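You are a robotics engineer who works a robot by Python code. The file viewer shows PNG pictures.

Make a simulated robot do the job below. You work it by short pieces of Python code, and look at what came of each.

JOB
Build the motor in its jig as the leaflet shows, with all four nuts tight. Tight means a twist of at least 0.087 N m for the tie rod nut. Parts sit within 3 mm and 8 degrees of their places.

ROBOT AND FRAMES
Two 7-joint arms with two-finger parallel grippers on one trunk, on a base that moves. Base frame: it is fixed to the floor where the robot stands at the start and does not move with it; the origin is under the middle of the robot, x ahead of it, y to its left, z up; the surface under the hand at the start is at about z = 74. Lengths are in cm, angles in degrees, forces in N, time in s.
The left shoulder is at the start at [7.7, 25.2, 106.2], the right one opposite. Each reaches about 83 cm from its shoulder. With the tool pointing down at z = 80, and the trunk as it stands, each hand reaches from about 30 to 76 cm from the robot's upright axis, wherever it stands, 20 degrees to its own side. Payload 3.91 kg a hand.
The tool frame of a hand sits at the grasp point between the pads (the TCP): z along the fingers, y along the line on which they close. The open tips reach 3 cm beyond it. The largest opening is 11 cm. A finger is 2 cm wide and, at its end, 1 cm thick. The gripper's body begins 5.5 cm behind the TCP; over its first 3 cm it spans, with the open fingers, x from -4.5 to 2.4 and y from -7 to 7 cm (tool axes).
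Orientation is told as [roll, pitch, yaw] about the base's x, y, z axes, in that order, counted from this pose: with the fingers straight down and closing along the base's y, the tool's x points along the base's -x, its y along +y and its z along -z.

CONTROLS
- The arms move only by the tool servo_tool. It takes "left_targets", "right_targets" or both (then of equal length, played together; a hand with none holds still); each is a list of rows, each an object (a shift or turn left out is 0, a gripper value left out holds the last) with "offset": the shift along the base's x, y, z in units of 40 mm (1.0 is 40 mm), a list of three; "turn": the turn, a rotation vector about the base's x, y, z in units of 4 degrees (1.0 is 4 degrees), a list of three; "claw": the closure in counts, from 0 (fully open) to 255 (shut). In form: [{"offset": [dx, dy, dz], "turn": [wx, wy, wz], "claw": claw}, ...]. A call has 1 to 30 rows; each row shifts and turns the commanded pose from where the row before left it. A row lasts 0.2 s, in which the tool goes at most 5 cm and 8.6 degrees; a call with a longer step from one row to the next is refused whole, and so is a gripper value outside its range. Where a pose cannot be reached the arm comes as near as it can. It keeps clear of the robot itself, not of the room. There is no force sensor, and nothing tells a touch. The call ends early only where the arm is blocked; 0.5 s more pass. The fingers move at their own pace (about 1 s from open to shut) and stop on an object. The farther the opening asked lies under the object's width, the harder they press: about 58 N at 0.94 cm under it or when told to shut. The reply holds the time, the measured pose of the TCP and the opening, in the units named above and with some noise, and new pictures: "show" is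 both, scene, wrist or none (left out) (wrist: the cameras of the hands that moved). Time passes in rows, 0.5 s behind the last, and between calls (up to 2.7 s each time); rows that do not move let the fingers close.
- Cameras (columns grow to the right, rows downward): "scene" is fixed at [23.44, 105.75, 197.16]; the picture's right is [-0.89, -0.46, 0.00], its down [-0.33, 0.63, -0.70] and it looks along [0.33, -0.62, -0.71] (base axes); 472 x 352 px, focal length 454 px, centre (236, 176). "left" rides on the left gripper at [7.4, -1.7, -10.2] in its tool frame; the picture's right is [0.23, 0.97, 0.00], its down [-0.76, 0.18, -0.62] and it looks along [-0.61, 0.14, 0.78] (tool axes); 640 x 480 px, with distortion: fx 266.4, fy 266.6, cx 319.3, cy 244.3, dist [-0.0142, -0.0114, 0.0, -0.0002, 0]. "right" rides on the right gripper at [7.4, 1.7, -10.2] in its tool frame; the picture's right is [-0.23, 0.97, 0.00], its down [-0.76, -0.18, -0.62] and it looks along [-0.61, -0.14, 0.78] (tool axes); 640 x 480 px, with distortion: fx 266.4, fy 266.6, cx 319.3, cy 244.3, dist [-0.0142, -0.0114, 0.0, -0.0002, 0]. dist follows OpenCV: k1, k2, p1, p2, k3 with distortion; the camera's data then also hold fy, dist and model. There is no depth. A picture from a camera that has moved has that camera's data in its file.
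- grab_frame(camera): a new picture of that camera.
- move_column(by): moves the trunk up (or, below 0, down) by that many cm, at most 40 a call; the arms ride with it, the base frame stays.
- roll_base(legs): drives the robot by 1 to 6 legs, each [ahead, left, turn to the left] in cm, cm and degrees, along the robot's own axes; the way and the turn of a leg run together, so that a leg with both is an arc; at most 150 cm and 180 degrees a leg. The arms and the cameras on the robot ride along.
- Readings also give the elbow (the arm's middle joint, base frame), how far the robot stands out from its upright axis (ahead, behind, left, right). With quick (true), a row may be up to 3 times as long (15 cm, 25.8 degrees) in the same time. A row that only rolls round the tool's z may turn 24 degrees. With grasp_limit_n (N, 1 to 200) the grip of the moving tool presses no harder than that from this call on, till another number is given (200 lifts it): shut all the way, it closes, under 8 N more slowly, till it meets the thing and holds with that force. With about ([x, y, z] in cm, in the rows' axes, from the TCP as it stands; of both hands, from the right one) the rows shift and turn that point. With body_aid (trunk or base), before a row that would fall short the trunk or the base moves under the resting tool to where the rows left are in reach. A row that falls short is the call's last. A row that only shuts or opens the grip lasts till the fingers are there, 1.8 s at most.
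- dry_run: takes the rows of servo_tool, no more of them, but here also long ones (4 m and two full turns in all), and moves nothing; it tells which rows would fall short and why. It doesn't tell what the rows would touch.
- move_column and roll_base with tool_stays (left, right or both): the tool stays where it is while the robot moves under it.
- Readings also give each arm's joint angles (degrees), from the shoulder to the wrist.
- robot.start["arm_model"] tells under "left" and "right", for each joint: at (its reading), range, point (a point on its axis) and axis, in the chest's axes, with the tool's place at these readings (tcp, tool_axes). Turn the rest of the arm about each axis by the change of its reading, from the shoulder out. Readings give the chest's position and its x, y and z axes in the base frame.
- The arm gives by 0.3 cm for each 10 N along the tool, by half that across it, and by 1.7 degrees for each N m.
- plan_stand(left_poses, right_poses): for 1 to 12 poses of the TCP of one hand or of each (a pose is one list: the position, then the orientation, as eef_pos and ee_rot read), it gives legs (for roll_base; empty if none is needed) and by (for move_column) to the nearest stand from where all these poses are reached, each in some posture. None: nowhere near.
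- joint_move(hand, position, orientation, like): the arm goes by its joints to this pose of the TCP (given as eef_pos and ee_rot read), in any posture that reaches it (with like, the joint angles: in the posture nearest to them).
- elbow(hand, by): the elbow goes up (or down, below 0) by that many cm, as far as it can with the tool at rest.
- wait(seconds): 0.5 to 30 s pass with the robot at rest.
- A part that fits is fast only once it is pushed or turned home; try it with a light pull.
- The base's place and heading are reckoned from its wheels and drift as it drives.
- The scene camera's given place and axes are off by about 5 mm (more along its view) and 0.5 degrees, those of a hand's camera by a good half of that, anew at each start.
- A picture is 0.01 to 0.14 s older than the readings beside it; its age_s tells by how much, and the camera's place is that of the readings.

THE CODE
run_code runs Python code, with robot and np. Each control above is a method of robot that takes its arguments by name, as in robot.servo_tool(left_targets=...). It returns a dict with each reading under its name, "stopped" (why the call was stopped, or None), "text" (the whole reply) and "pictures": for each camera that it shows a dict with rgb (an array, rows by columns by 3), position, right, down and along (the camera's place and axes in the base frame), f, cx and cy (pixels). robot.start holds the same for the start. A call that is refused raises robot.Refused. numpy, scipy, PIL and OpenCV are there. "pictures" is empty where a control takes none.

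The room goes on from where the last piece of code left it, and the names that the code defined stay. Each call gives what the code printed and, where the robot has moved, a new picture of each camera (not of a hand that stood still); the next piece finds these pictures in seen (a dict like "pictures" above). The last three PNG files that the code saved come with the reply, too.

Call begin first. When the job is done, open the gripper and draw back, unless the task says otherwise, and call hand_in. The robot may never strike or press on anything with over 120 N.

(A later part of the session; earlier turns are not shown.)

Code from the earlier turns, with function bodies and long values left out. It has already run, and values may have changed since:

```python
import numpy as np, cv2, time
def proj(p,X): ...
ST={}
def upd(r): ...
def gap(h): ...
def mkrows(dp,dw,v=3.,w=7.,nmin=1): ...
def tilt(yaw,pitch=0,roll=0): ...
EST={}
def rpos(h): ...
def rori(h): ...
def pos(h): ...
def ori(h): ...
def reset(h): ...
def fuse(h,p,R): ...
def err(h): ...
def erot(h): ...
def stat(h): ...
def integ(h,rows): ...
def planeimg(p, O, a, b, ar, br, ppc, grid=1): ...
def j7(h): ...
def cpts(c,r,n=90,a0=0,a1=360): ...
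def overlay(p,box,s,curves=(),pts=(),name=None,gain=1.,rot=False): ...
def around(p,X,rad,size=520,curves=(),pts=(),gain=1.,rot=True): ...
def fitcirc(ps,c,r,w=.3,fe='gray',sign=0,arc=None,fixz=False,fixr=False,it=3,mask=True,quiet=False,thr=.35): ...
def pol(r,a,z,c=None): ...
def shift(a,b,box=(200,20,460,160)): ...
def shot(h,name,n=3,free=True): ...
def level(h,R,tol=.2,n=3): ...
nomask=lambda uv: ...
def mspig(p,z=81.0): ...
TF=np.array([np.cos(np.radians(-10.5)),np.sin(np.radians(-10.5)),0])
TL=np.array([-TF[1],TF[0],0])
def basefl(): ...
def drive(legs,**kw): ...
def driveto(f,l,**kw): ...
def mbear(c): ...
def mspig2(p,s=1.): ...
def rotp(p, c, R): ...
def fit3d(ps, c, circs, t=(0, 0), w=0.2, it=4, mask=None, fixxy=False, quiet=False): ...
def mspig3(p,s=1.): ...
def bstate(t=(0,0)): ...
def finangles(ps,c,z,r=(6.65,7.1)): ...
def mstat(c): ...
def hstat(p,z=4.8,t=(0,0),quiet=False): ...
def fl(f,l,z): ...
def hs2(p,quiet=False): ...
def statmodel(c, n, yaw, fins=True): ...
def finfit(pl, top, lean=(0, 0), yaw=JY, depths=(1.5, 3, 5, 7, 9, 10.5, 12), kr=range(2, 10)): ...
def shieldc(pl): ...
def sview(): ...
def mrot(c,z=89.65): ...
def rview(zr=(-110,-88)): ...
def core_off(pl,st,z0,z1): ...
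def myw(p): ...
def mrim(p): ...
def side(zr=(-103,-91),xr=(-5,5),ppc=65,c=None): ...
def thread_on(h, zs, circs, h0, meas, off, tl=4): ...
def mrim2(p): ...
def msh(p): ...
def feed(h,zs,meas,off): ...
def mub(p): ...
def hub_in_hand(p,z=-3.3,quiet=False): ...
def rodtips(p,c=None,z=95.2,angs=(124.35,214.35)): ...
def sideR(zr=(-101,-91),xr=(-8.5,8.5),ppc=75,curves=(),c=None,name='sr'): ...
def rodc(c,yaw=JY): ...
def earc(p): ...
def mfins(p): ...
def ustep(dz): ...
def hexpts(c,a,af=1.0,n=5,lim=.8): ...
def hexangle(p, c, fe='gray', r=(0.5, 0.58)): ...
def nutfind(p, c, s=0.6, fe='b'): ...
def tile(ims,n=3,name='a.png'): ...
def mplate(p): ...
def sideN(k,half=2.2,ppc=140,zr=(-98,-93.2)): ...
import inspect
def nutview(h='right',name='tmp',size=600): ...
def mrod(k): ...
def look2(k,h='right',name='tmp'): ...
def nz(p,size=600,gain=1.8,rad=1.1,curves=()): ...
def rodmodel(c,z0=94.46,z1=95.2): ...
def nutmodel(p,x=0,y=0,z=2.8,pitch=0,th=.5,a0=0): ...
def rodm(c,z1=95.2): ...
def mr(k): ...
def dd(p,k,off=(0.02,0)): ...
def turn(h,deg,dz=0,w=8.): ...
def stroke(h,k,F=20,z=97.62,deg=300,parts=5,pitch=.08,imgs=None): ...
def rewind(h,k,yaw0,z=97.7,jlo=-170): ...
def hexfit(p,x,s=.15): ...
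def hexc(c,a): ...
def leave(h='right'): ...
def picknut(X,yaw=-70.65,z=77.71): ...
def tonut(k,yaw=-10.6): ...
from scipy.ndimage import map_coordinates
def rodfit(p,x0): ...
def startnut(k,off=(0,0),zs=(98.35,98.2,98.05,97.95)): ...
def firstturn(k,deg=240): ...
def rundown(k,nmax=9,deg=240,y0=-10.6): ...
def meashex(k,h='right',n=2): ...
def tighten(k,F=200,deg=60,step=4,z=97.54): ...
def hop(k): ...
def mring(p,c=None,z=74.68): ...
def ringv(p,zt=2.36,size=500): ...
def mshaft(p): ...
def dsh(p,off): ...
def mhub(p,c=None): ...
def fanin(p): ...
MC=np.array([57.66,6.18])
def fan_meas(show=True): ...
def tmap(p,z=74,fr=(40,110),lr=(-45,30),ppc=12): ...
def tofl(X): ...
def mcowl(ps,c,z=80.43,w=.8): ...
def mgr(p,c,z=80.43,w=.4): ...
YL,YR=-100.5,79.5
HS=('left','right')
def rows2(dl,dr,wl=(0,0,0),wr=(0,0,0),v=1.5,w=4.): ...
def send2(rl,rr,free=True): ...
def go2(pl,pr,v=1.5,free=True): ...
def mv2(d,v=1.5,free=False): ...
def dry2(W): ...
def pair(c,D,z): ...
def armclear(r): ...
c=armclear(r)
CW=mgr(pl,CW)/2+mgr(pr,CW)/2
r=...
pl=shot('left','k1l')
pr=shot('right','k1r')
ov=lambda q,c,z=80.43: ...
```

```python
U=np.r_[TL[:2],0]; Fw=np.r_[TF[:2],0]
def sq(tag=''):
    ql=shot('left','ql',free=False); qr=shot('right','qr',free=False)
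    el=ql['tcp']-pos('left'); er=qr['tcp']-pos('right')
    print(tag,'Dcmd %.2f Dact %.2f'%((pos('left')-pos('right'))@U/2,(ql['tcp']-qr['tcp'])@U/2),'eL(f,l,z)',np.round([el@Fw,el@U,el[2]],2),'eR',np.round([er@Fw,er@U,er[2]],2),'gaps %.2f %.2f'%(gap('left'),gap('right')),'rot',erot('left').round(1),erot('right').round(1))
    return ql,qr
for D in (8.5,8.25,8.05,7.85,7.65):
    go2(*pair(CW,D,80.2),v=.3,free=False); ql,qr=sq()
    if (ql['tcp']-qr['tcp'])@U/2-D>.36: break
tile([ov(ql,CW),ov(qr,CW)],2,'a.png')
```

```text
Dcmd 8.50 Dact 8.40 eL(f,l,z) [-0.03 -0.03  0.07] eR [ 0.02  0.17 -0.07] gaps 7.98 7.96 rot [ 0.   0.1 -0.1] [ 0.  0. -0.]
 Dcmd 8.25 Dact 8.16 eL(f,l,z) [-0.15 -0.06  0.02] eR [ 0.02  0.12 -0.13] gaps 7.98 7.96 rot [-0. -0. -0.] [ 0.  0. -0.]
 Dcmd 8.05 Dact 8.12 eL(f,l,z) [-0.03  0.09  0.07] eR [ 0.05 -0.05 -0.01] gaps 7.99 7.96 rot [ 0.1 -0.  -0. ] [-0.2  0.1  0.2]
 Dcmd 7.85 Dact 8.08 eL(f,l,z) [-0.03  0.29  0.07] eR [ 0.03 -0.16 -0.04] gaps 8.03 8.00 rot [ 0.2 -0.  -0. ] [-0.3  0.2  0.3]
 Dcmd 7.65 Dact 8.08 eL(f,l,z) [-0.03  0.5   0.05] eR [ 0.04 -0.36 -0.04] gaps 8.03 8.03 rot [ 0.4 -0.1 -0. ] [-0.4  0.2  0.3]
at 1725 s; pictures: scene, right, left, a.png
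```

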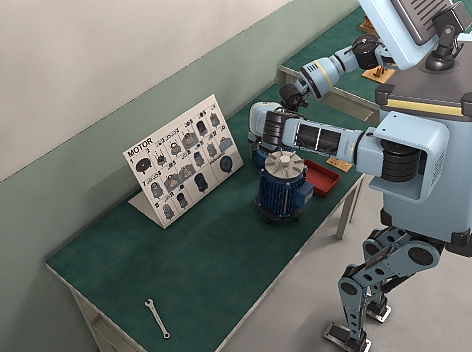

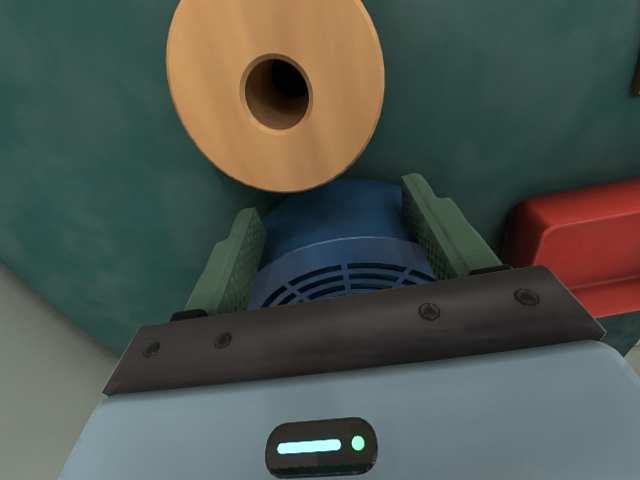

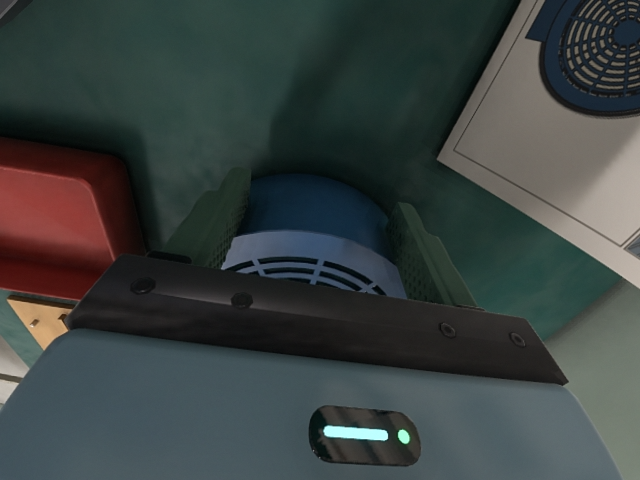

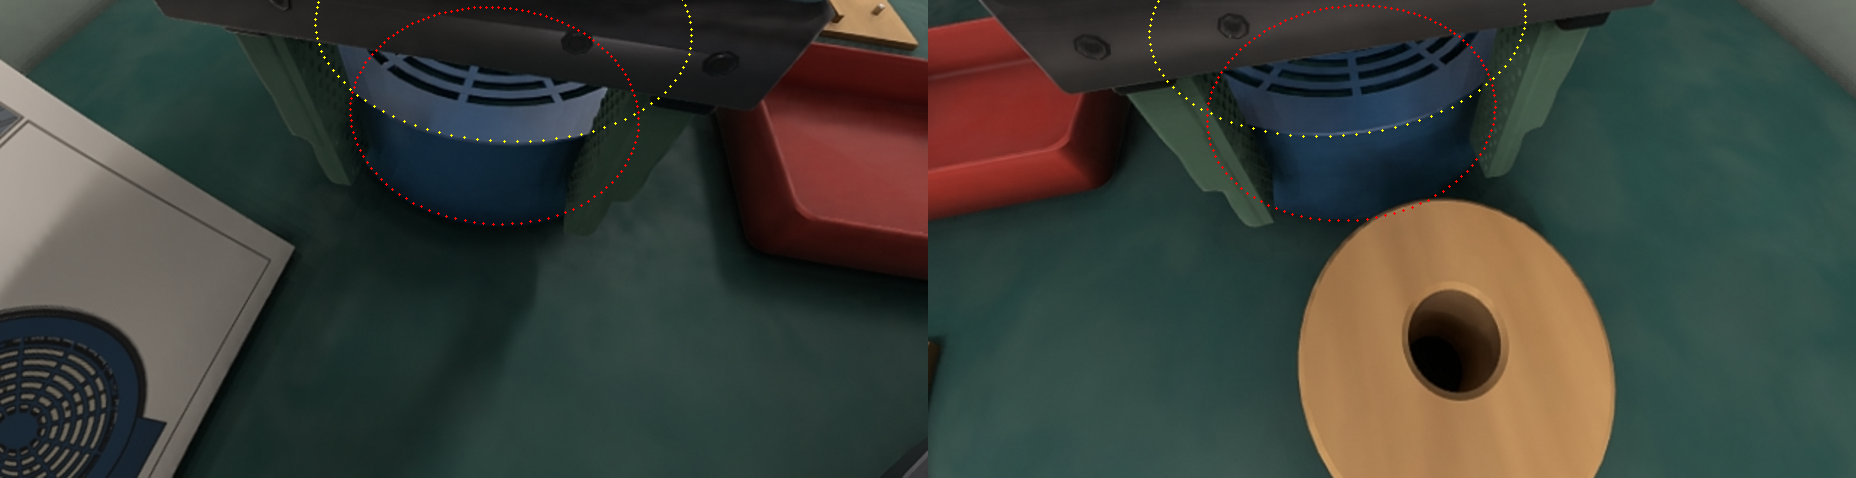

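```python
l0,r0=ql,qr; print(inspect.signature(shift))
def slip(ql,qr): print('  slip px L',np.round(shift(l0,ql,(255,235,375,280)),2),'R',np.round(shift(r0,qr,(270,240,410,285)),2))
mv2((0,0,1.5),v=.25); ql,qr=sq(); slip(ql,qr)
r=robot.wait(seconds=3); upd(r); ql,qr=sq(); slip(ql,qr)
tile([ov(ql,CW,81.93),ov(qr,CW,81.93)],2,'a.png')
```

```text
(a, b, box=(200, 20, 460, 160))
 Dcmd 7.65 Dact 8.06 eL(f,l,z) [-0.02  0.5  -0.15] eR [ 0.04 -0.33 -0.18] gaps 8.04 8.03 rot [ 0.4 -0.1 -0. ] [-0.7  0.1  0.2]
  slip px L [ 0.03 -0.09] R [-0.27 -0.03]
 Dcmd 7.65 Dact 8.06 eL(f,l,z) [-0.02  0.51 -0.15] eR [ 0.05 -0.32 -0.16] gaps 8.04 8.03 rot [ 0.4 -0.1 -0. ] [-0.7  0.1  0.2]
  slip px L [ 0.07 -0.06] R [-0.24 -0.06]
at 1729 s; pictures: scene, right, left, a.png
```

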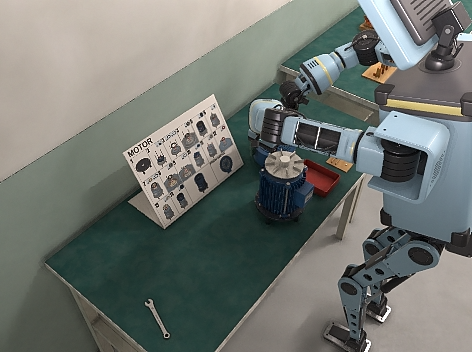

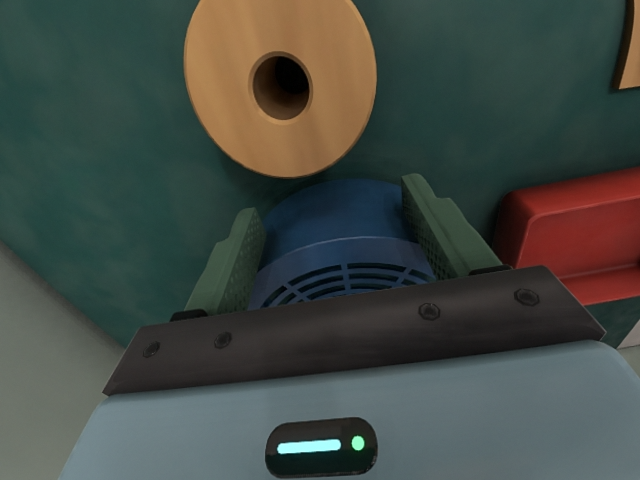

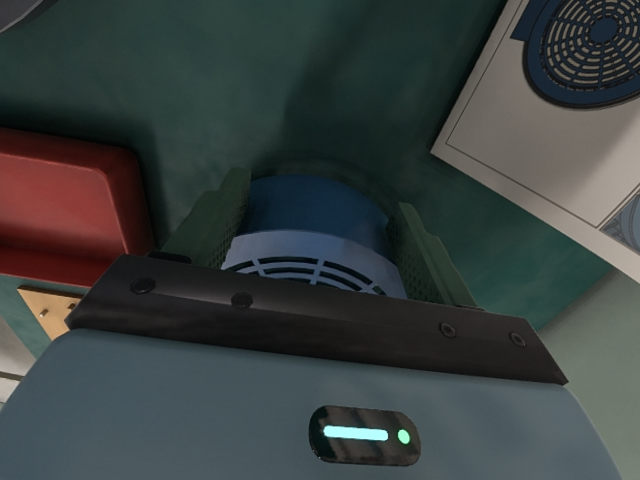

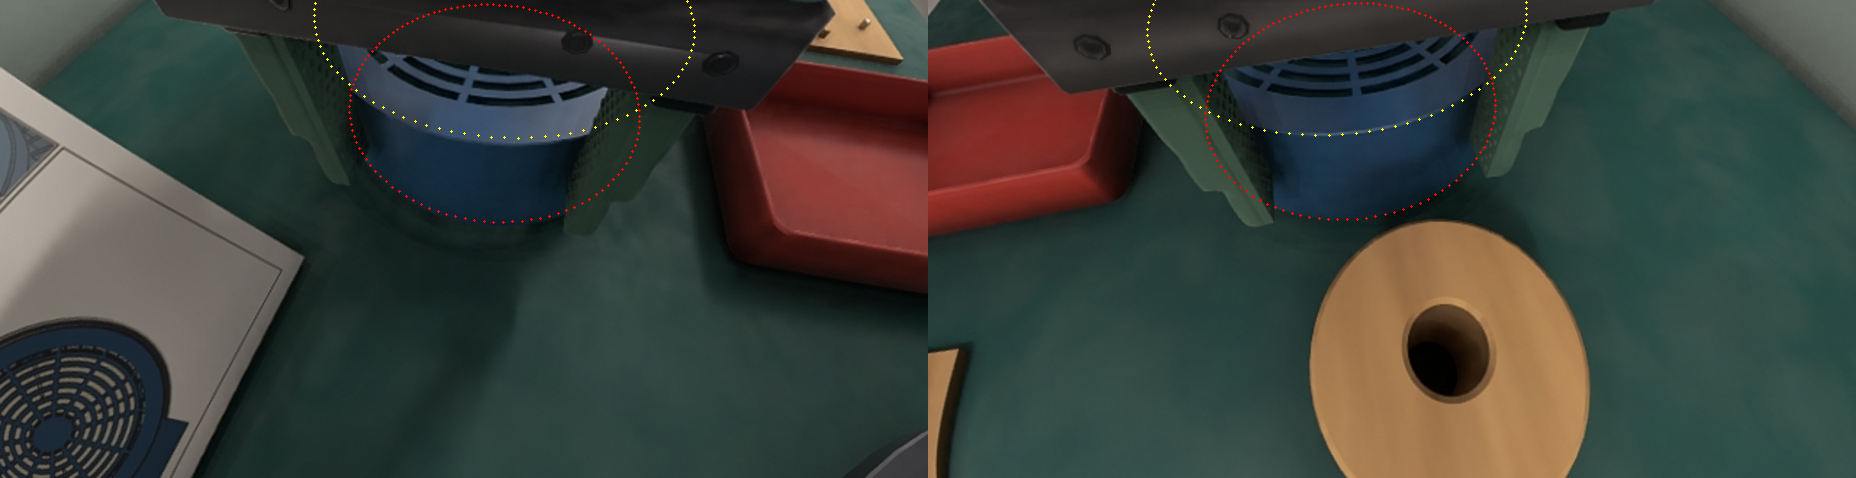

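```python
from scipy.spatial.transform import Rotation as Rot_
def mid(): return (pos('left')+pos('right'))/2
def prows(wps,v=1.2,w=3.):
    # wps: list of (centre xyz, extra yaw deg) ; rigid motion of the commanded pair
    L=[];R_=[]; c=mid(); a=(pos('left')-pos('right'))/2
    for C_,ang in wps:
        C_=np.array(C_,float); n=max(1,int(np.ceil(np.linalg.norm(C_-c)/v)),int(np.ceil(abs(ang)/w)))
        for i in range(n):
            a2=Rot_.from_euler('z',ang/n,degrees=True).apply(a); d=(C_-c)/n
            L.append(dict(offset=[float(x) for x in (d+a2-a)/4],turn=[0.,0.,float(ang/n/4)])); R_.append(dict(offset=[float(x) for x in (d-a2+a)/4],turn=[0.,0.,float(ang/n/4)])); a=a2
        c=C_
    return L,R_
for ang in (2.2,32.2):
    L,R_=prows([((*CW[:2],108.5),0),((*MC,108.5),ang),((*MC,98.5),0)],v=4,w=8)
    print(ang,len(L),robot.dry_run(left_targets=L,right_targets=R_)['text'])
```

```text
2.2 17 right hand would fall short: row 14, 15, 16, 17 (row 14: the arm would meet the robot's body; short by 0.8 cm and 0.0 degrees; the last pose is in reach with the trunk moved by -10.0 cm; with body_aid the robot looks for a place from which the rows are in reach)
32.2 17 left hand would fall short: row 13, 14, 15, 16, 17 (row 13: joint 3, 7 at its end (1 is at the shoulder); short by 1.5 cm and 2.0 degrees; another posture of the arm reaches the last pose; with body_aid the robot looks for a place from which the rows are in reach)
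at 1729 s; pictures: scene
```

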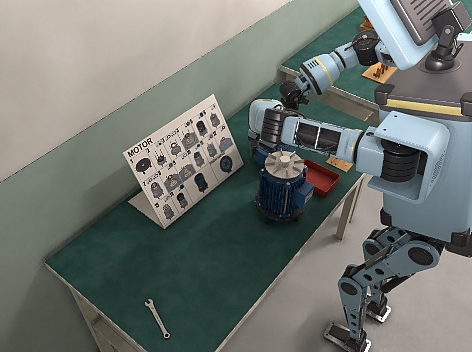

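```python
for ang in (8,14,20,26):
    L,R_=prows([((*CW[:2],108.5),0),((*MC,108.5),ang),((*MC,98.5),0)],v=4,w=8)
    print(ang,len(L),robot.dry_run(left_targets=L,right_targets=R_)['text'][:170])
mv2((0,0,-1.1),v=.25); ql,qr=sq('before'); slip(ql,qr)
E0={h:(pos(h).copy(),ori(h).copy()) for h in HS}; B0=np.array(ST['robot x, y, heading']) if 'robot x, y, heading' in ST else None; print(B0)
r=robot.roll_base(legs=[[-1.0,0,0]]); upd(r); print(r['text'])
r=robot.wait(seconds=1); upd(r)
ql,qr=sq('after'); slip(ql,qr)
```

```text
8 17 every row is in reach
14 17 every row is in reach
20 17 left hand would fall short: row 17 (row 17: joint 3, 7 at its end (1 is at the shoulder); short by 3.2 cm and 0.0 degrees; another posture of the arm reaches the last pos
26 17 left hand would fall short: row 14, 15, 16, 17 (row 14: joint 3, 7 at its end (1 is at the shoulder); short by 1.1 cm and 1.0 degrees; another posture of the arm reaches 
before Dcmd 7.65 Dact 8.05 eL(f,l,z) [ 0.02  0.4  -0.03] eR [ 0.16 -0.41 -0.13] gaps 8.04 8.03 rot [ 0.4  0.  -0. ] [-0.5  0.2  0.3]
  slip px L [ 0.09 -0.16] R [-0.17 -0.09]
[18.19 -8.61 -8.8 ]
t: 1731.6
left_eef_pos: [71.45, -10.07, 80.44]
left_ee_rot: [0.0, 0.4, -100.7]
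left_finger_gap: 8.04
left_joint angles: [97.3, 5.9, -121.5, 60.7, -81.7, 57.8, 143.1]
left_elbow: [57.3, 11.88, 115.15]
right_eef_pos: [68.62, -25.96, 80.35]
right_ee_rot: [-0.2, 0.2, 79.8]
right_finger_gap: 8.03
right_joint angles: [94.7, 12.8, -115.0, 66.1, -89.7, 60.6, 147.0]
right_elbow: [47.78, -43.67, 114.49]
trunk travel left (down, up): [-47.6, 3.8]
robot x, y, heading: [17.4, -8.14, -8.7]
stands out: [59.3, 28.0, 34.1, 37.9]
chest position: [18.85, -8.35, 122.71]
chest axes: [[0.9494, -0.1475, -0.2772], [0.1535, 0.9881, 0.0], [0.2739, -0.0426, 0.9608]]
after Dcmd 7.65 Dact 8.03 eL(f,l,z) [-0.94  0.3  -0.11] eR [-0.97 -0.47 -0.27] gaps 8.04 8.03 rot [ 0.4  0.  -0.1] [-0.5  0.   0.1]
  slip px L [ 0.08 -0.14] R [-0.14 -0.08]
at 1733 s; pictures: scene, right, left
```

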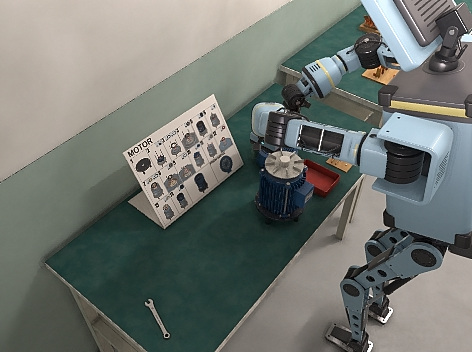

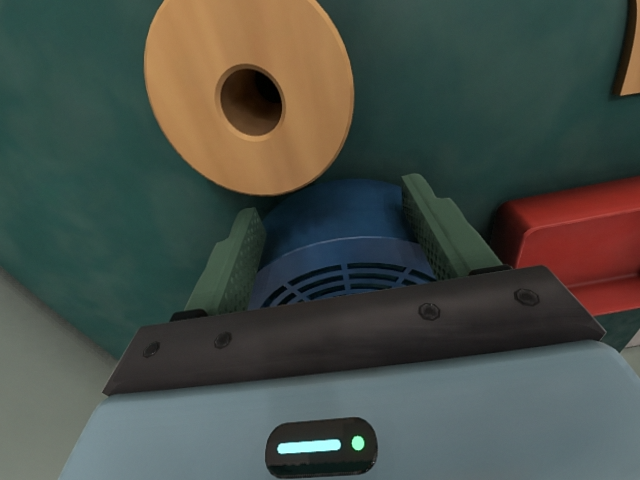

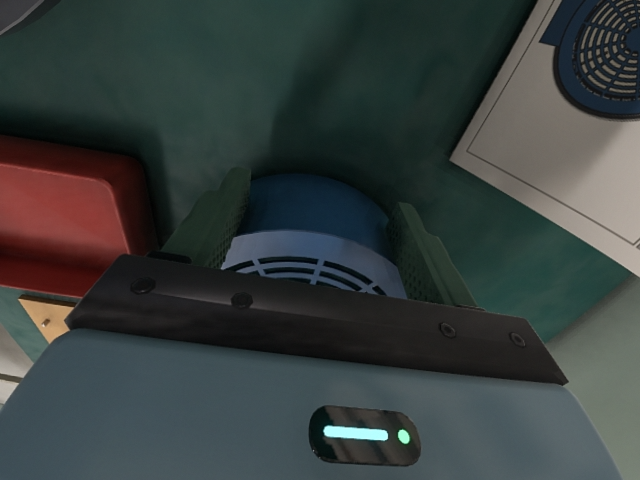

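```python
def rebase():
    # carry the commanded pair along with the base: keep its offsets from the measured mid-point
    ql=shot('left','ql',free=False); qr=shot('right','qr',free=False)
    return (ql['tcp']+qr['tcp'])/2
m=rebase(); d=m-mid(); d[2]=0
for h in HS: EST[h][0]=EST[h][0]+d
mv2((0,0,.1),v=.25); ql,qr=sq('after row'); slip(ql,qr)
mv2((0,0,.6),v=.25); ql,qr=sq('lift'); slip(ql,qr)
```

```text
after row Dcmd 7.65 Dact 8.09 eL(f,l,z) [ 0.09  0.56 -0.11] eR [ 0.1  -0.32 -0.18] gaps 8.04 8.03 rot [ 0.4 -0.1 -0. ] [-0.5  0.1  0.2]
  slip px L [ 0.07 -0.18] R [-0.15 -0.09]
lift Dcmd 7.65 Dact 8.10 eL(f,l,z) [ 0.15  0.48 -0.19] eR [ 0.03 -0.43 -0.34] gaps 8.04 8.03 rot [ 0.4 -0.1 -0. ] [-0.6  0.2  0.1]
  slip px L [ 0.07 -0.17] R [-0.2  -0.06]
at 1734 s; pictures: scene, right, left
```

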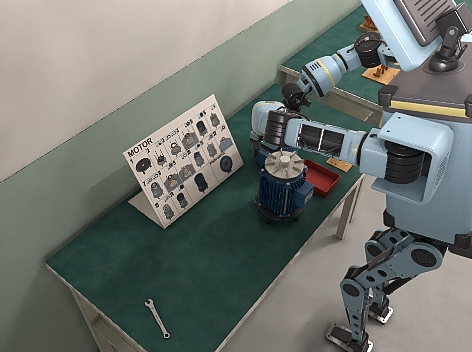

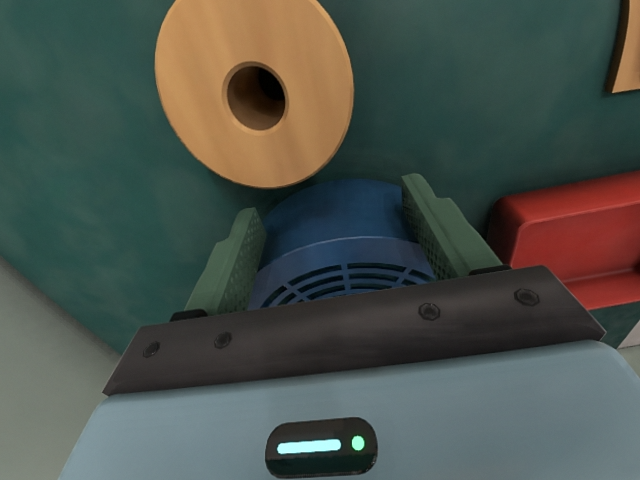

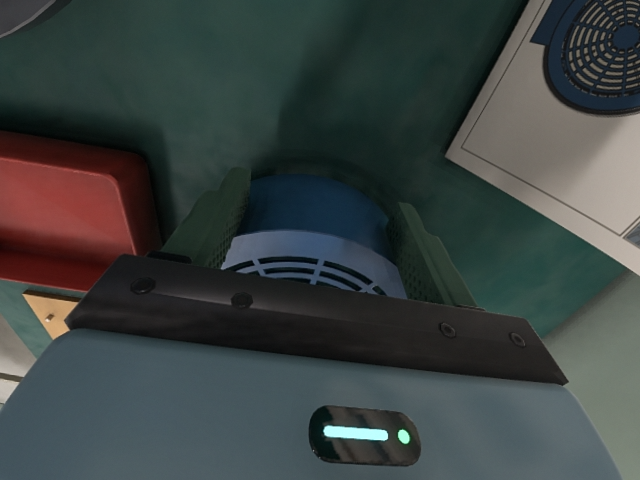

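```python
mv2((0,0,-.85),v=.25); ql,qr=sq('down')
for i in range(5):
    send2(*rows2(.12*U,-.12*U,v=.3),free=False); ql,qr=sq(); slip(ql,qr)
    if (ql['tcp']-qr['tcp'])@U/2>8.3: break
```

```text
down Dcmd 7.65 Dact 8.04 eL(f,l,z) [ 0.02  0.49 -0.03] eR [ 0.1  -0.3  -0.18] gaps 8.04 8.03 rot [ 0.4 -0.1 -0.1] [-0.4  0.1  0.1]
 Dcmd 7.77 Dact 8.09 eL(f,l,z) [-0.03  0.41 -0.16] eR [ 0.02 -0.24 -0.24] gaps 8.04 8.03 rot [ 0.3  0.  -0.1] [-0.4  0.1  0.1]
  slip px L [ 0.16 -0.19] R [-0.14 -0.1 ]
 Dcmd 7.89 Dact 8.10 eL(f,l,z) [-0.04  0.32 -0.13] eR [ 0.01 -0.09 -0.22] gaps 8.04 8.03 rot [ 0.2  0.2 -0.1] [-0.3  0.1  0.1]
  slip px L [ 0.14 -0.19] R [-0.17 -0.1 ]
 Dcmd 8.01 Dact 8.08 eL(f,l,z) [-0.05  0.18 -0.11] eR [-0.    0.04 -0.19] gaps 8.03 8.03 rot [ 0.2  0.2 -0.1] [-0.2  0.1  0.3]
  slip px L [ 0.17 -0.16] R [-0.11 -0.08]
 Dcmd 8.13 Dact 8.08 eL(f,l,z) [-0.12  0.03  0.03] eR [ 0.02  0.12 -0.08] gaps 8.01 7.95 rot [ 0.   0.1 -0. ] [-0.1  0.   0.3]
  slip px L [ 1.43 -2.95] R [ 0.23 -2.84]
 Dcmd 8.25 Dact 8.27 eL(f,l,z) [-0.06  0.14  0.07] eR [-0.03  0.11 -0.06] gaps 8.00 7.95 rot [ 0.   0.1 -0. ] [-0.1  0.1  0.1]
  slip px L [ 0.74 -0.8 ] R [ 0.31 -0.84]
at 1739 s; pictures: scene, right, left
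```

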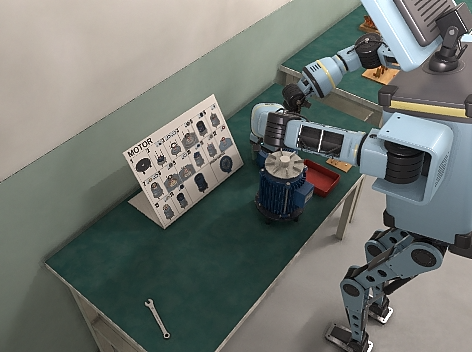

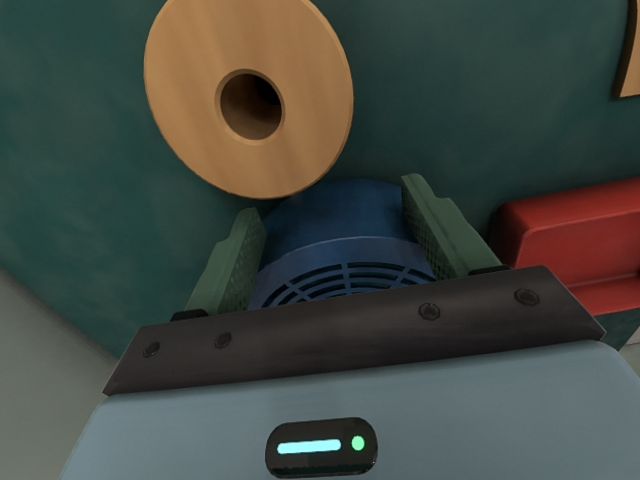

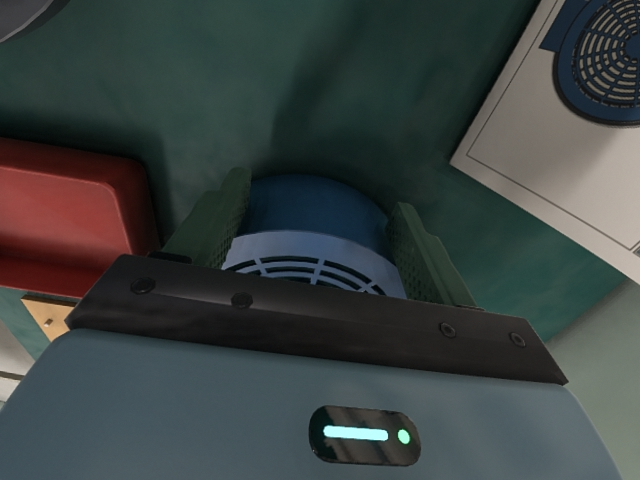

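```python
send2(*rows2(.7*U,-.7*U,v=.4),free=False); reset('left'); reset('right')
r=mv2((0,0,8),v=1,free=True); armclear(r)
pl=shot('left','tmp'); pr=shot('right','tmp'); c0=mid()
CW=mcowl([pl,pr],c0); CW=mgr(pl,CW)/2+mgr(pr,CW)/2; print(tofl(CW),tofl(mid()),basefl())
def test(df,dl,ang,a0=0):
    s=-(df*Fw+dl*U)
    L,R_=prows([(np.r_[CW[:2],80.5]+s,a0),(np.r_[CW[:2],108.5]+s,0),(np.r_[MC,108.5]+s,ang),(np.r_[MC,98.5]+s,0)],v=4.2,w=8)
    L[0]['offset']=list(np.array(L[0]['offset'])-1.3*U/4); R_[0]['offset']=list(np.array(R_[0]['offset'])+1.3*U/4)
    t=robot.dry_run(left_targets=L,right_targets=R_)['text']; return 'ok' if t.startswith('every') else t[:60].replace(' hand would fall short','')
for df,dl in ((0,0),(-2,3),(-3,5),(-4,6),(-4,9)):
    print((df,dl),[(a,test(df,dl,a)[:14]) for a in (-16,-8,2,10,18)])
```

```text
left elbow [54.  25.4] 121.05 axis clearance to motor 14.6 | right elbow [47.63, -46.42, 119.28] j7 146.6 149.8
[71.91 -4.81] [71.9  -4.87] (np.float64(18.582200020043253), np.float64(-4.834619159262147), -8.7)
(0, 0) [(-16, 'right: row 15,'), (-8, 'right: row 15,'), (2, 'right: row 17,'), (10, 'ok'), (18, 'ok')]
(-2, 3) [(-16, 'right: row 17,'), (-8, 'right: row 17,'), (2, 'ok'), (10, 'ok'), (18, 'left: row 20 (')]
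(-3, 5) [(-16, 'right: row 17,'), (-8, 'right: row 18,'), (2, 'ok'), (10, 'ok'), (18, 'left: row 20 (')]
(-4, 6) [(-16, 'right: row 17,'), (-8, 'right: row 19,'), (2, 'ok'), (10, 'ok'), (18, 'ok')]
(-4, 9) [(-16, 'left: row 3 (r'), (-8, 'left: row 3 (r'), (2, 'left: row 3 (r'), (10, 'left: row 3 (r'), (18, 'left: row 3, 2')]
at 1742 s; pictures: scene, right, left
```

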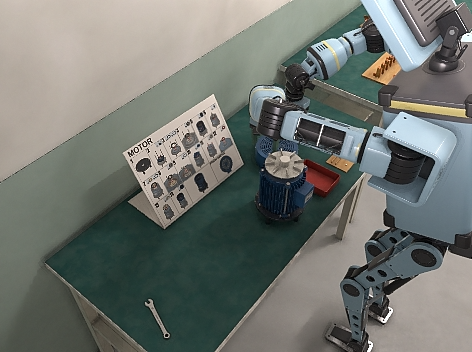

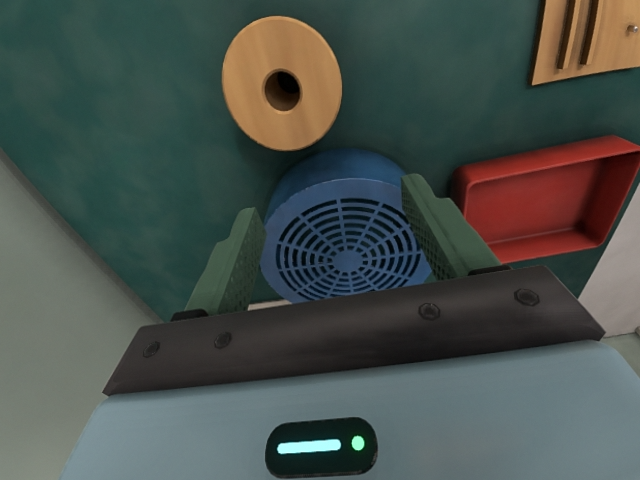

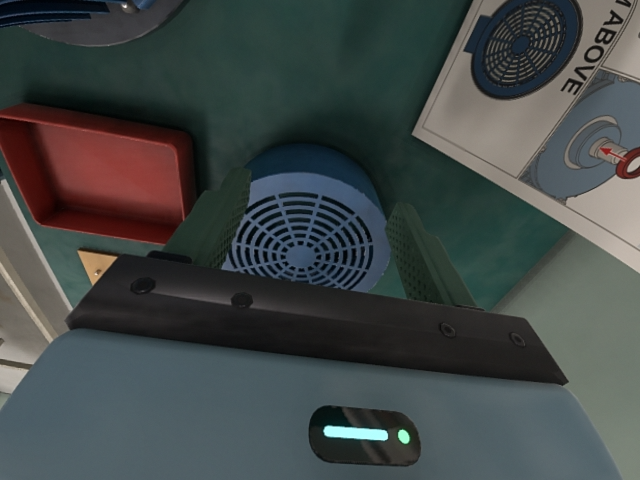

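```python
r=mv2((0,0,24),v=2,free=True)
r=robot.roll_base(legs=[[-3*np.cos(np.radians(1.8))-4*np.sin(np.radians(1.8))*-1,4,0]]); upd(r); reset('left'); reset('right'); print(basefl())
A0=4.
def pair(c,D,z,a=0):
    u=np.array([np.cos(np.radians(79.5+a)),np.sin(np.radians(79.5+a)),0]); c=np.r_[c[:2],z]; return c+D*u,c-D*u
# look at the motor from both hands first
r=go2(*pair(fl(62,8,0),12,114,A0),v=2)
for h,y in zip(HS,(YL+A0,YR+A0)): level(h,tilt(y),.25); stat(h)
pl=shot('left','m0l'); pr=shot('right','m0r')
def mfan(ps,c=None):
    c=MC if c is None else c
    return fitcirc(ps,(*c[:2],96.72),6.22,.5,'r',-1,fixz=True,fixr=True,mask=nomask,quiet=True)
for q in (pl,pr): print(mfan([q]))
tile([around(q,np.r_[MC,96],12,size=620,curves=[cpts((*MC,96.72),6.22,80)]) for q in (pl,pr)],2,'a.png')
```

```text
(np.float64(15.352104895847692), np.float64(-1.070222064288228), -8.7)
left est [ 63.79   8.43 114.02] [  0.1  -0.  -96.7] err [-0.08 -0.11 -0.07] [ 0.  -0.   0.1] gap 8.0 j [ 135.   40. -110.  103.  -69.   85.  151.] t 1749.2
right est [ 61.06 -15.36 113.93] [ 0.3 -0.  83.3] err [ 0.01 -0.14  0.04] [-0.  0.  0.] gap 7.95 j [126.  18. -99.  89. -70.  88. 158.] t 1750.5
[57.66  6.15 96.72  6.22]
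[57.53  6.02 96.72  6.22]
at 1751 s; pictures: scene, right, left, a.png
```

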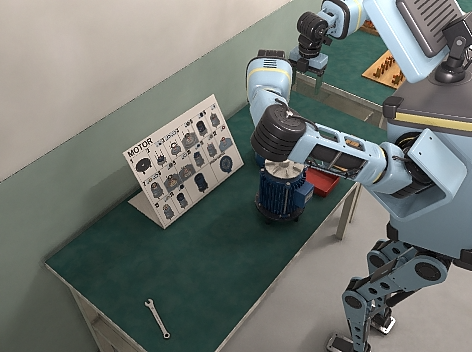

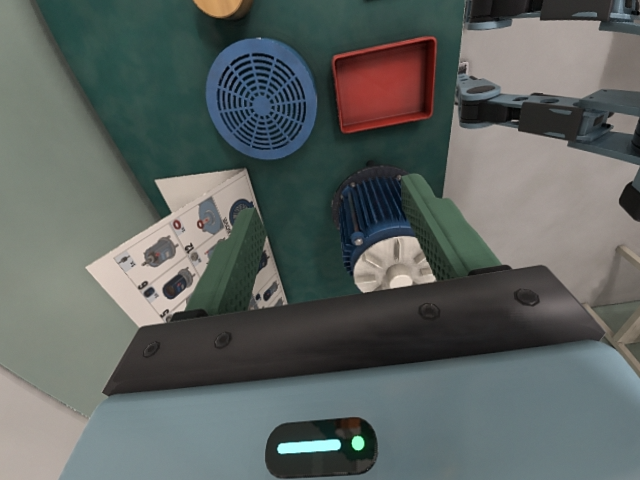

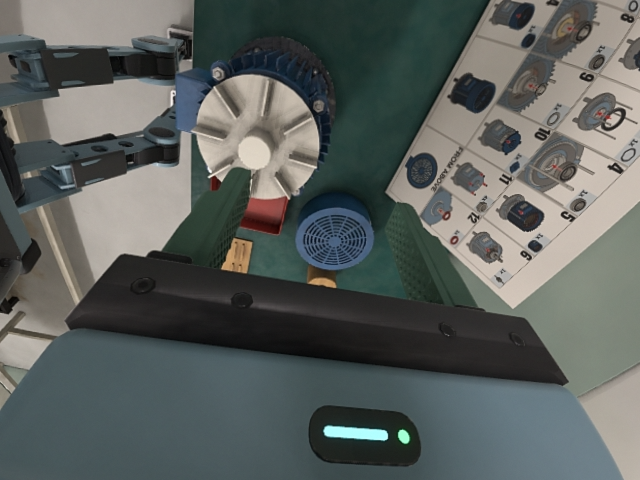

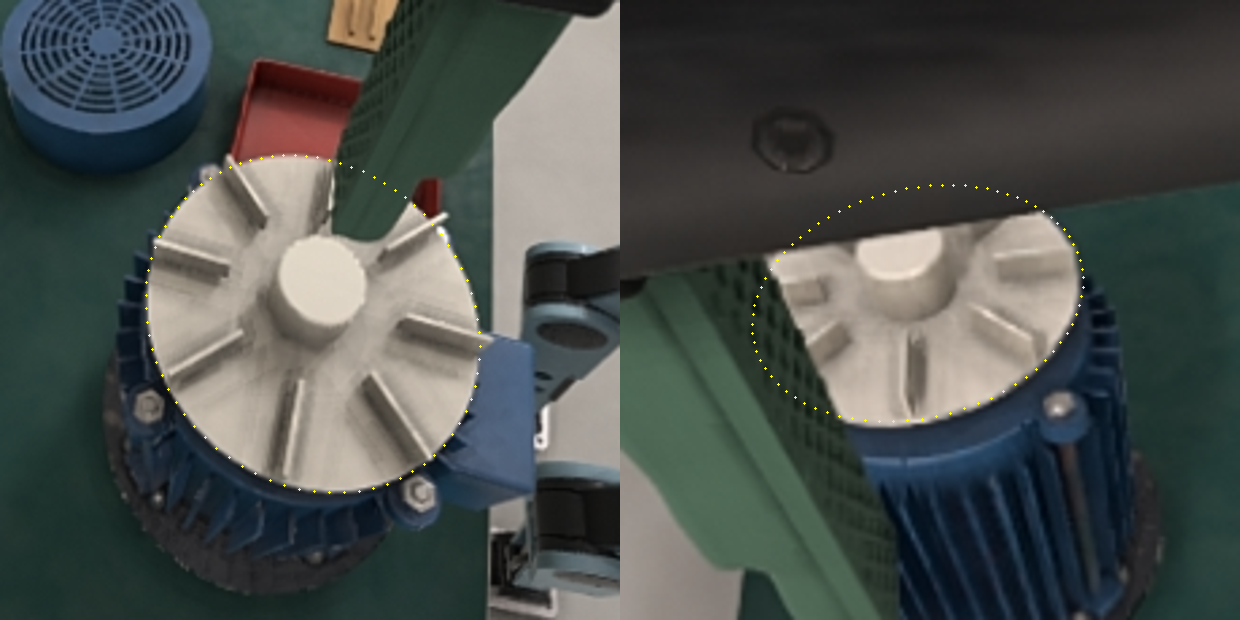

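```python
MC=np.array([57.63,6.12])
r=go2(*pair(CW,9.2,112,A0),v=2); r=go2(*pair(CW,9.2,93,A0),v=2); armclear(r)
pl=shot('left','tmp'); pr=shot('right','tmp'); CW=mcowl([pl,pr],CW); CW=mgr(pl,CW)/2+mgr(pr,CW)/2; print(tofl(CW))
o=planeimg(pl,CW,-U,-Fw,(-9,9),(-9,9),40,grid=0)
def spokes(ps,c):
    best=[]
    for a in np.arange(-25.65,4.4,.25):
        X=np.array([pol(r_,a+30*k,c[2],c[:2]) for k in range(12) for r_ in (2.45,3.25,4.05,4.8,5.6,6.4)]); s=0
        for q in ps:
            u=proj(q,X); ok=(u[:,0]>2)&(u[:,0]<637)&(u[:,1]>2)&(u[:,1]<250)
            s+=map_coordinates(q['rgb'][...,2].astype(float),[u[ok,1],u[ok,0]],order=1).mean()
        best.append((s,a))
    return max(best)[1]
SPK=spokes([pl,pr],CW); print('spokes',SPK)
r=go2(*pair(CW,9.2,85,A0),v=1.2); c=armclear(r)
for h,y in zip(HS,(YL+A0,YR+A0)): level(h,tilt(y),.25); stat(h)
tile([o],1,'a.png')
```

```text
left elbow [51.5 25.8] 122.64 axis clearance to motor 17.5 | right elbow [44.68, -43.33, 121.16] j7 146.5 137.4
[71.94 -4.85]
spokes -13.399999999999999
left elbow [51.1 23.6] 117.41 axis clearance to motor 11.0 | right elbow [44.96, -41.9, 116.63] j7 143.6 134.6
left est [70.87 -8.78 84.94] [  0.1  -0.  -96.6] err [-0.03 -0.06 -0.07] [-0. -0.  0.] gap 8.0 j [  99.    2. -118.   54.  -78.   63.  144.] t 1757.6
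right est [ 68.76 -27.1   84.99] [-0.5  0.1 83.3] err [ 0.19 -0.14 -0.01] [-0.   0.  -0.1] gap 7.95 j [  97.   19. -110.   64.  -88.   66.  135.] t 1759.1
at 1759 s; pictures: scene, right, left, a.png
```

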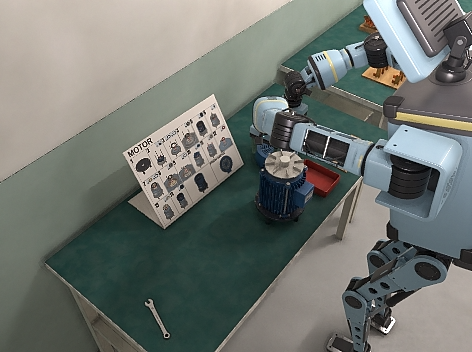

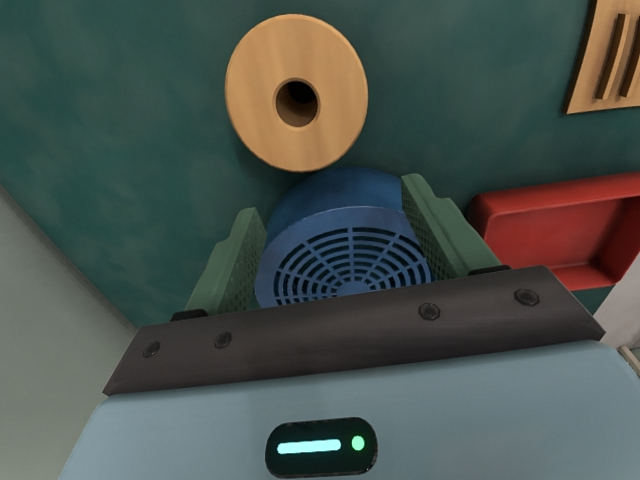

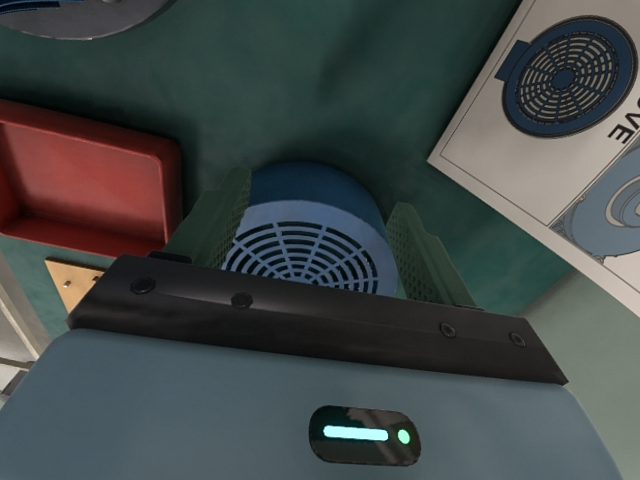

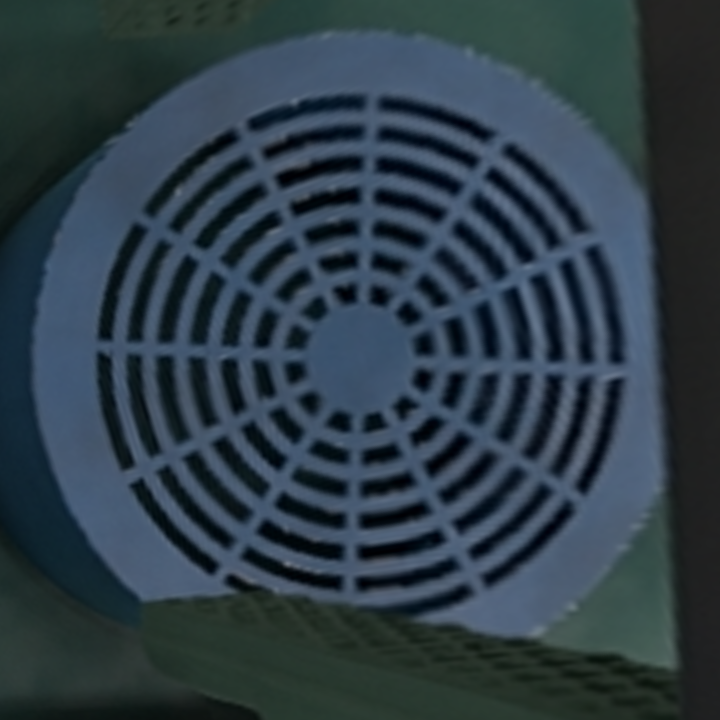

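```python
r=robot.elbow(hand='left',by=5); upd(r); c=armclear(r); stat('left')
r=go2(*pair(CW,9.1,82.8,A0),v=.6); c=armclear(r)
```

```text
left elbow [51.4 19.4] 121.96 axis clearance to motor 12.6 | right elbow [44.61, -41.97, 116.67] j7 136.2 134.8
left est [70.87 -8.78 84.94] [  0.1  -0.  -96.6] err [-0.02 -0.06 -0.09] [-0. -0.  0.] gap 8.0 j [ 109.   -7. -145.   55.  -48.   51.  136.] t 1760.3
left elbow [51.4 20. ] 119.12 axis clearance to motor 10.6 | right elbow [44.95, -41.16, 115.02] j7 137.3 133.8
at 1761 s; pictures: scene, right, left
```

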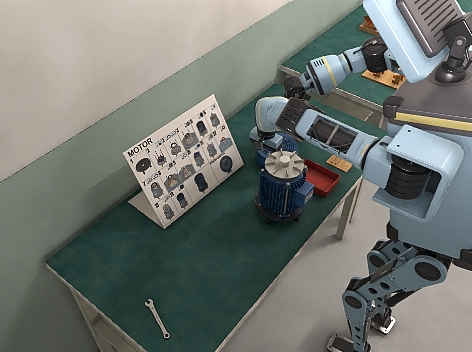

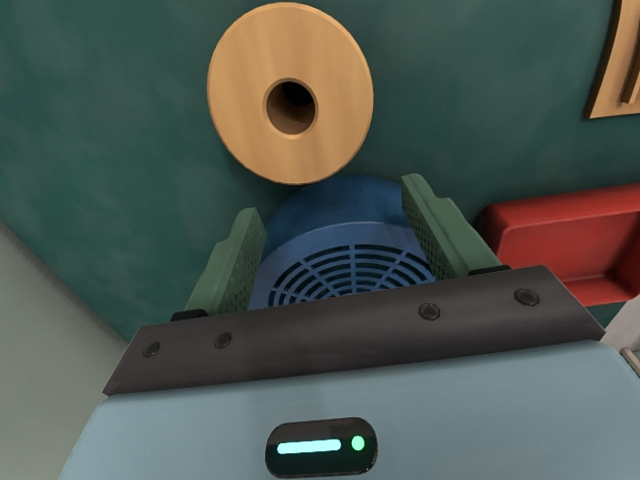

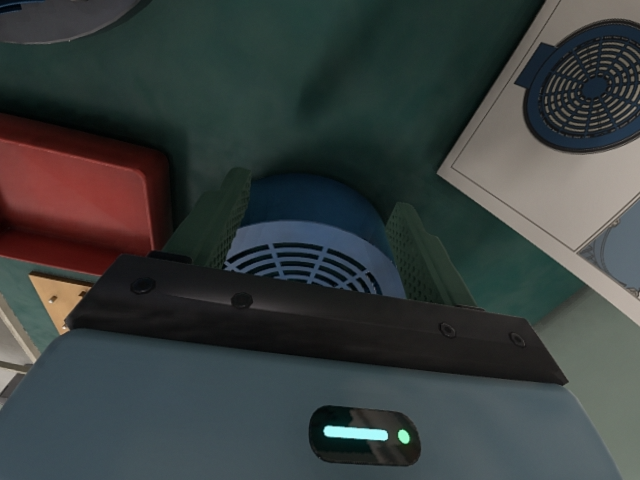

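```python
U=np.array([np.cos(np.radians(79.5+A0)),np.sin(np.radians(79.5+A0)),0]); Fw=np.array([U[1],-U[0],0])
r=go2(*pair(CW,9.0,80.6,A0),v=.5); c=armclear(r)
for D in (8.5,8.2,7.95,7.7):
    go2(*pair(CW,D,80.6,A0),v=.3,free=False); ql,qr=sq()
l0,r0=ql,qr
ANG=-10.65-SPK
L,R_=prows([((*CW[:2],108.5),0),((*MC,108.5),ANG),((*MC,98.3),0)],v=3,w=8); print(len(L),robot.dry_run(left_targets=L,right_targets=R_)['text'])
tile([ov(ql,CW),ov(qr,CW)],2,'a.png')
```

```text
left elbow [50.6 20.1] 115.93 axis clearance to motor 8.4 | right elbow [45.14, -40.51, 113.67] j7 137.8 132.5
 Dcmd 8.50 Dact 8.55 eL(f,l,z) [-0.07  0.06 -0.07] eR [-0.06 -0.03  0.02] gaps 8.00 7.95 rot [-0. -0.  0.] [ 0.1 -0.  -0. ]
 Dcmd 8.20 Dact 8.26 eL(f,l,z) [-0.07  0.11 -0.04] eR [ 0.01 -0.01 -0.05] gaps 8.00 7.95 rot [-0. -0.  0.] [ 0.1 -0.  -0. ]
 Dcmd 7.95 Dact 8.06 eL(f,l,z) [0.04 0.09 0.01] eR [ 0.02 -0.14  0.04] gaps 8.01 7.98 rot [ 0.1 -0.  -0.1] [-0.   0.1 -0. ]
 Dcmd 7.70 Dact 8.08 eL(f,l,z) [0.04 0.38 0.01] eR [-0.07 -0.38  0.07] gaps 8.01 7.98 rot [ 0.2 -0.  -0.1] [-0.2  0.   0.2]
23 every row is in reach
at 1765 s; pictures: scene, right, left, a.png
```

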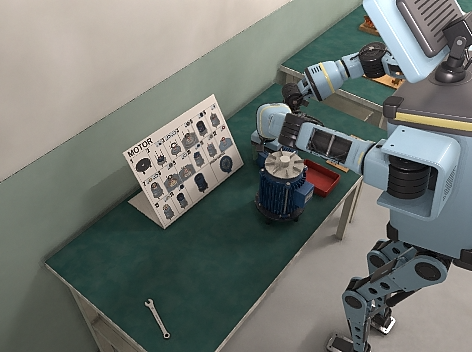

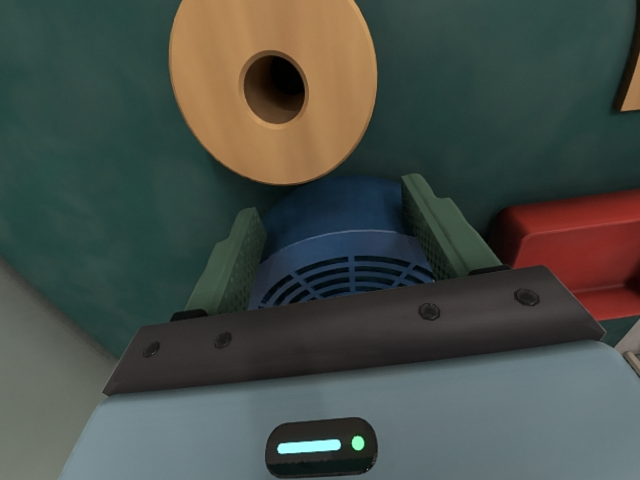

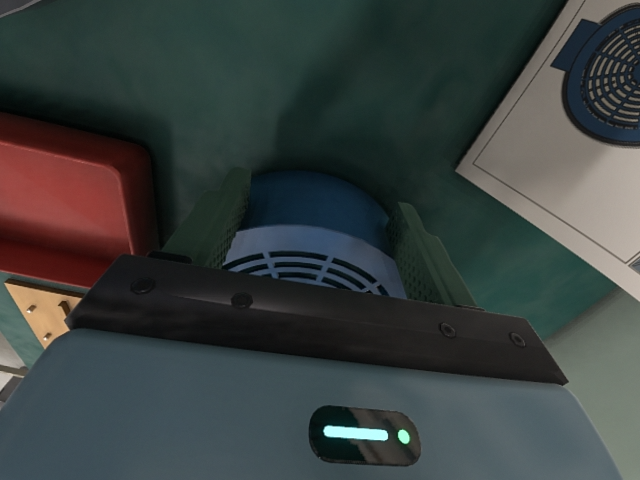

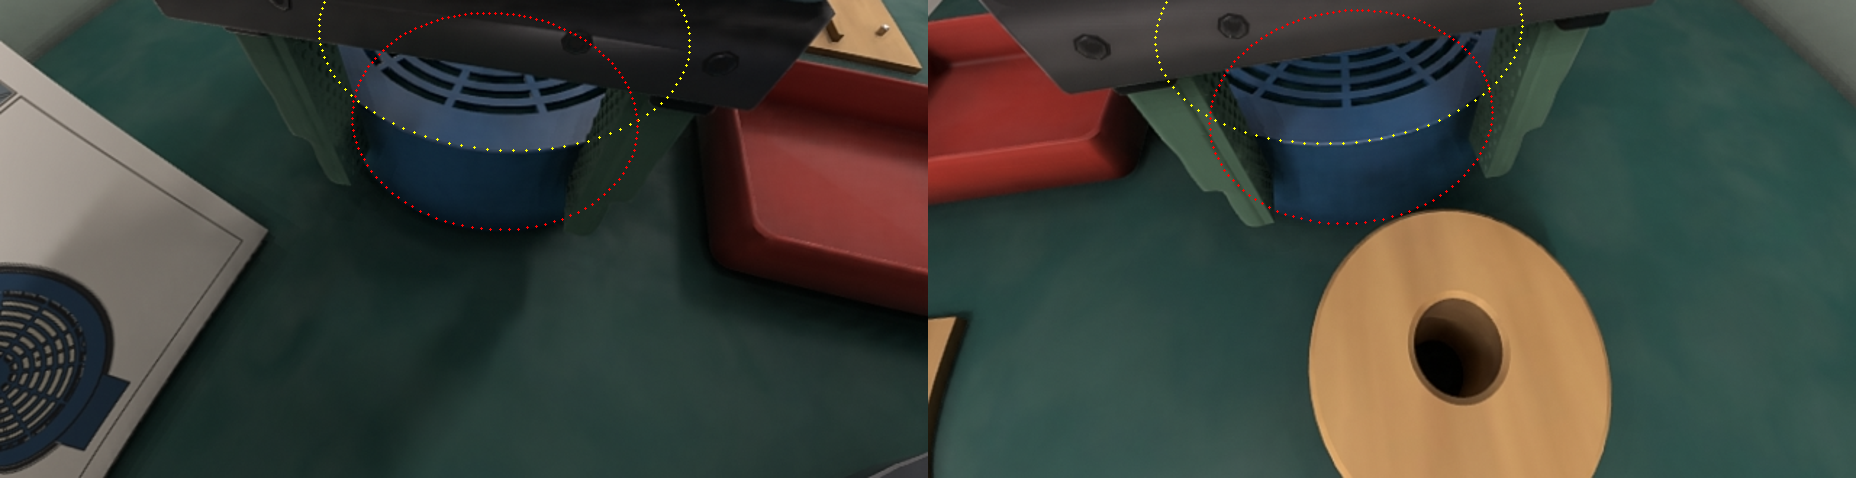

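```python
send2(*rows2(-.08*U,.08*U,v=.3),free=False); ql,qr=sq(); l0,r0=ql,qr; ZG=(ql['tcp'][2]+qr['tcp'][2])/2; print('grip z',ZG)
def chk(tag=''):
    ql,qr=sq(tag); a=np.array(shift(l0,ql,(255,228,375,275))); b=np.array(shift(r0,qr,(270,235,410,280))); print('   slip',a.round(2),b.round(2))
    ov_=(ql['tcp']-qr['tcp'])@U/2-(pos('left')-pos('right'))@U/2
    if max(np.abs(a).max(),np.abs(b).max())>2 or ov_<.2: raise RuntimeError('check the hold')
    return ql,qr
for dz,v in ((1.5,.3),(4,.5),(8,.7),(14.8,.8)):
    r=mv2((0,0,dz),v=v); ql,qr=chk('z %.1f'%mid()[2])
armclear(r)
```

```text
Dcmd 7.62 Dact 8.05 eL(f,l,z) [0.06 0.42 0.  ] eR [-0.04 -0.44  0.07] gaps 8.04 7.99 rot [ 0.3  0.1 -0.1] [-0.3  0.1  0.2]
grip z 80.63830151996976
z 82.1 Dcmd 7.62 Dact 8.06 eL(f,l,z) [ 0.06  0.44 -0.15] eR [ 0.08 -0.44 -0.14] gaps 8.04 8.01 rot [ 0.5 -0.2 -0.1] [-0.4  0.1  0.2]
   slip [ 0.12 -0.12] [-0.19  0.04]
z 86.1 Dcmd 7.62 Dact 8.06 eL(f,l,z) [-0.01  0.45 -0.11] eR [-0.01 -0.43 -0.05] gaps 8.04 8.01 rot [ 0.4 -0.1 -0.2] [-0.4  0.1  0.1]
   slip [-0.21  0.45] [-0.44  0.35]
z 94.1 Dcmd 7.62 Dact 8.04 eL(f,l,z) [ 0.    0.47 -0.04] eR [ 0.03 -0.37 -0.04] gaps 8.04 8.02 rot [ 0.6 -0.1  0.2] [-0.5  0.   0.5]
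   slip [-0.22  0.26] [-0.53  0.86]
z 108.9 Dcmd 7.62 Dact 8.01 eL(f,l,z) [ 0.1   0.46 -0.13] eR [ 0.03 -0.33 -0.01] gaps 8.05 8.02 rot [0.3 0.1 0. ] [-0.3  0.   0.2]
   slip [-0.06  1.31] [2.15 1.24]
Traceback (most recent call last):
  File "code231", line 8, in <module>
    r=mv2((0,0,dz),v=v); ql,qr=chk('z %.1f'%mid()[2])
                               ~~~^^^^^^^^^^^^^^^^^^^
  File "code231", line 5, in chk
    if max(np.abs(a).max(),np.abs(b).max())>2 or ov_<.2: raise RuntimeError('check the hold')
                                                         ^^^^^^^^^^^^^^^^^^^^^^^^^^^^^^^^^^^^
RuntimeError: check the hold
at 1776 s; pictures: scene, right, left
```

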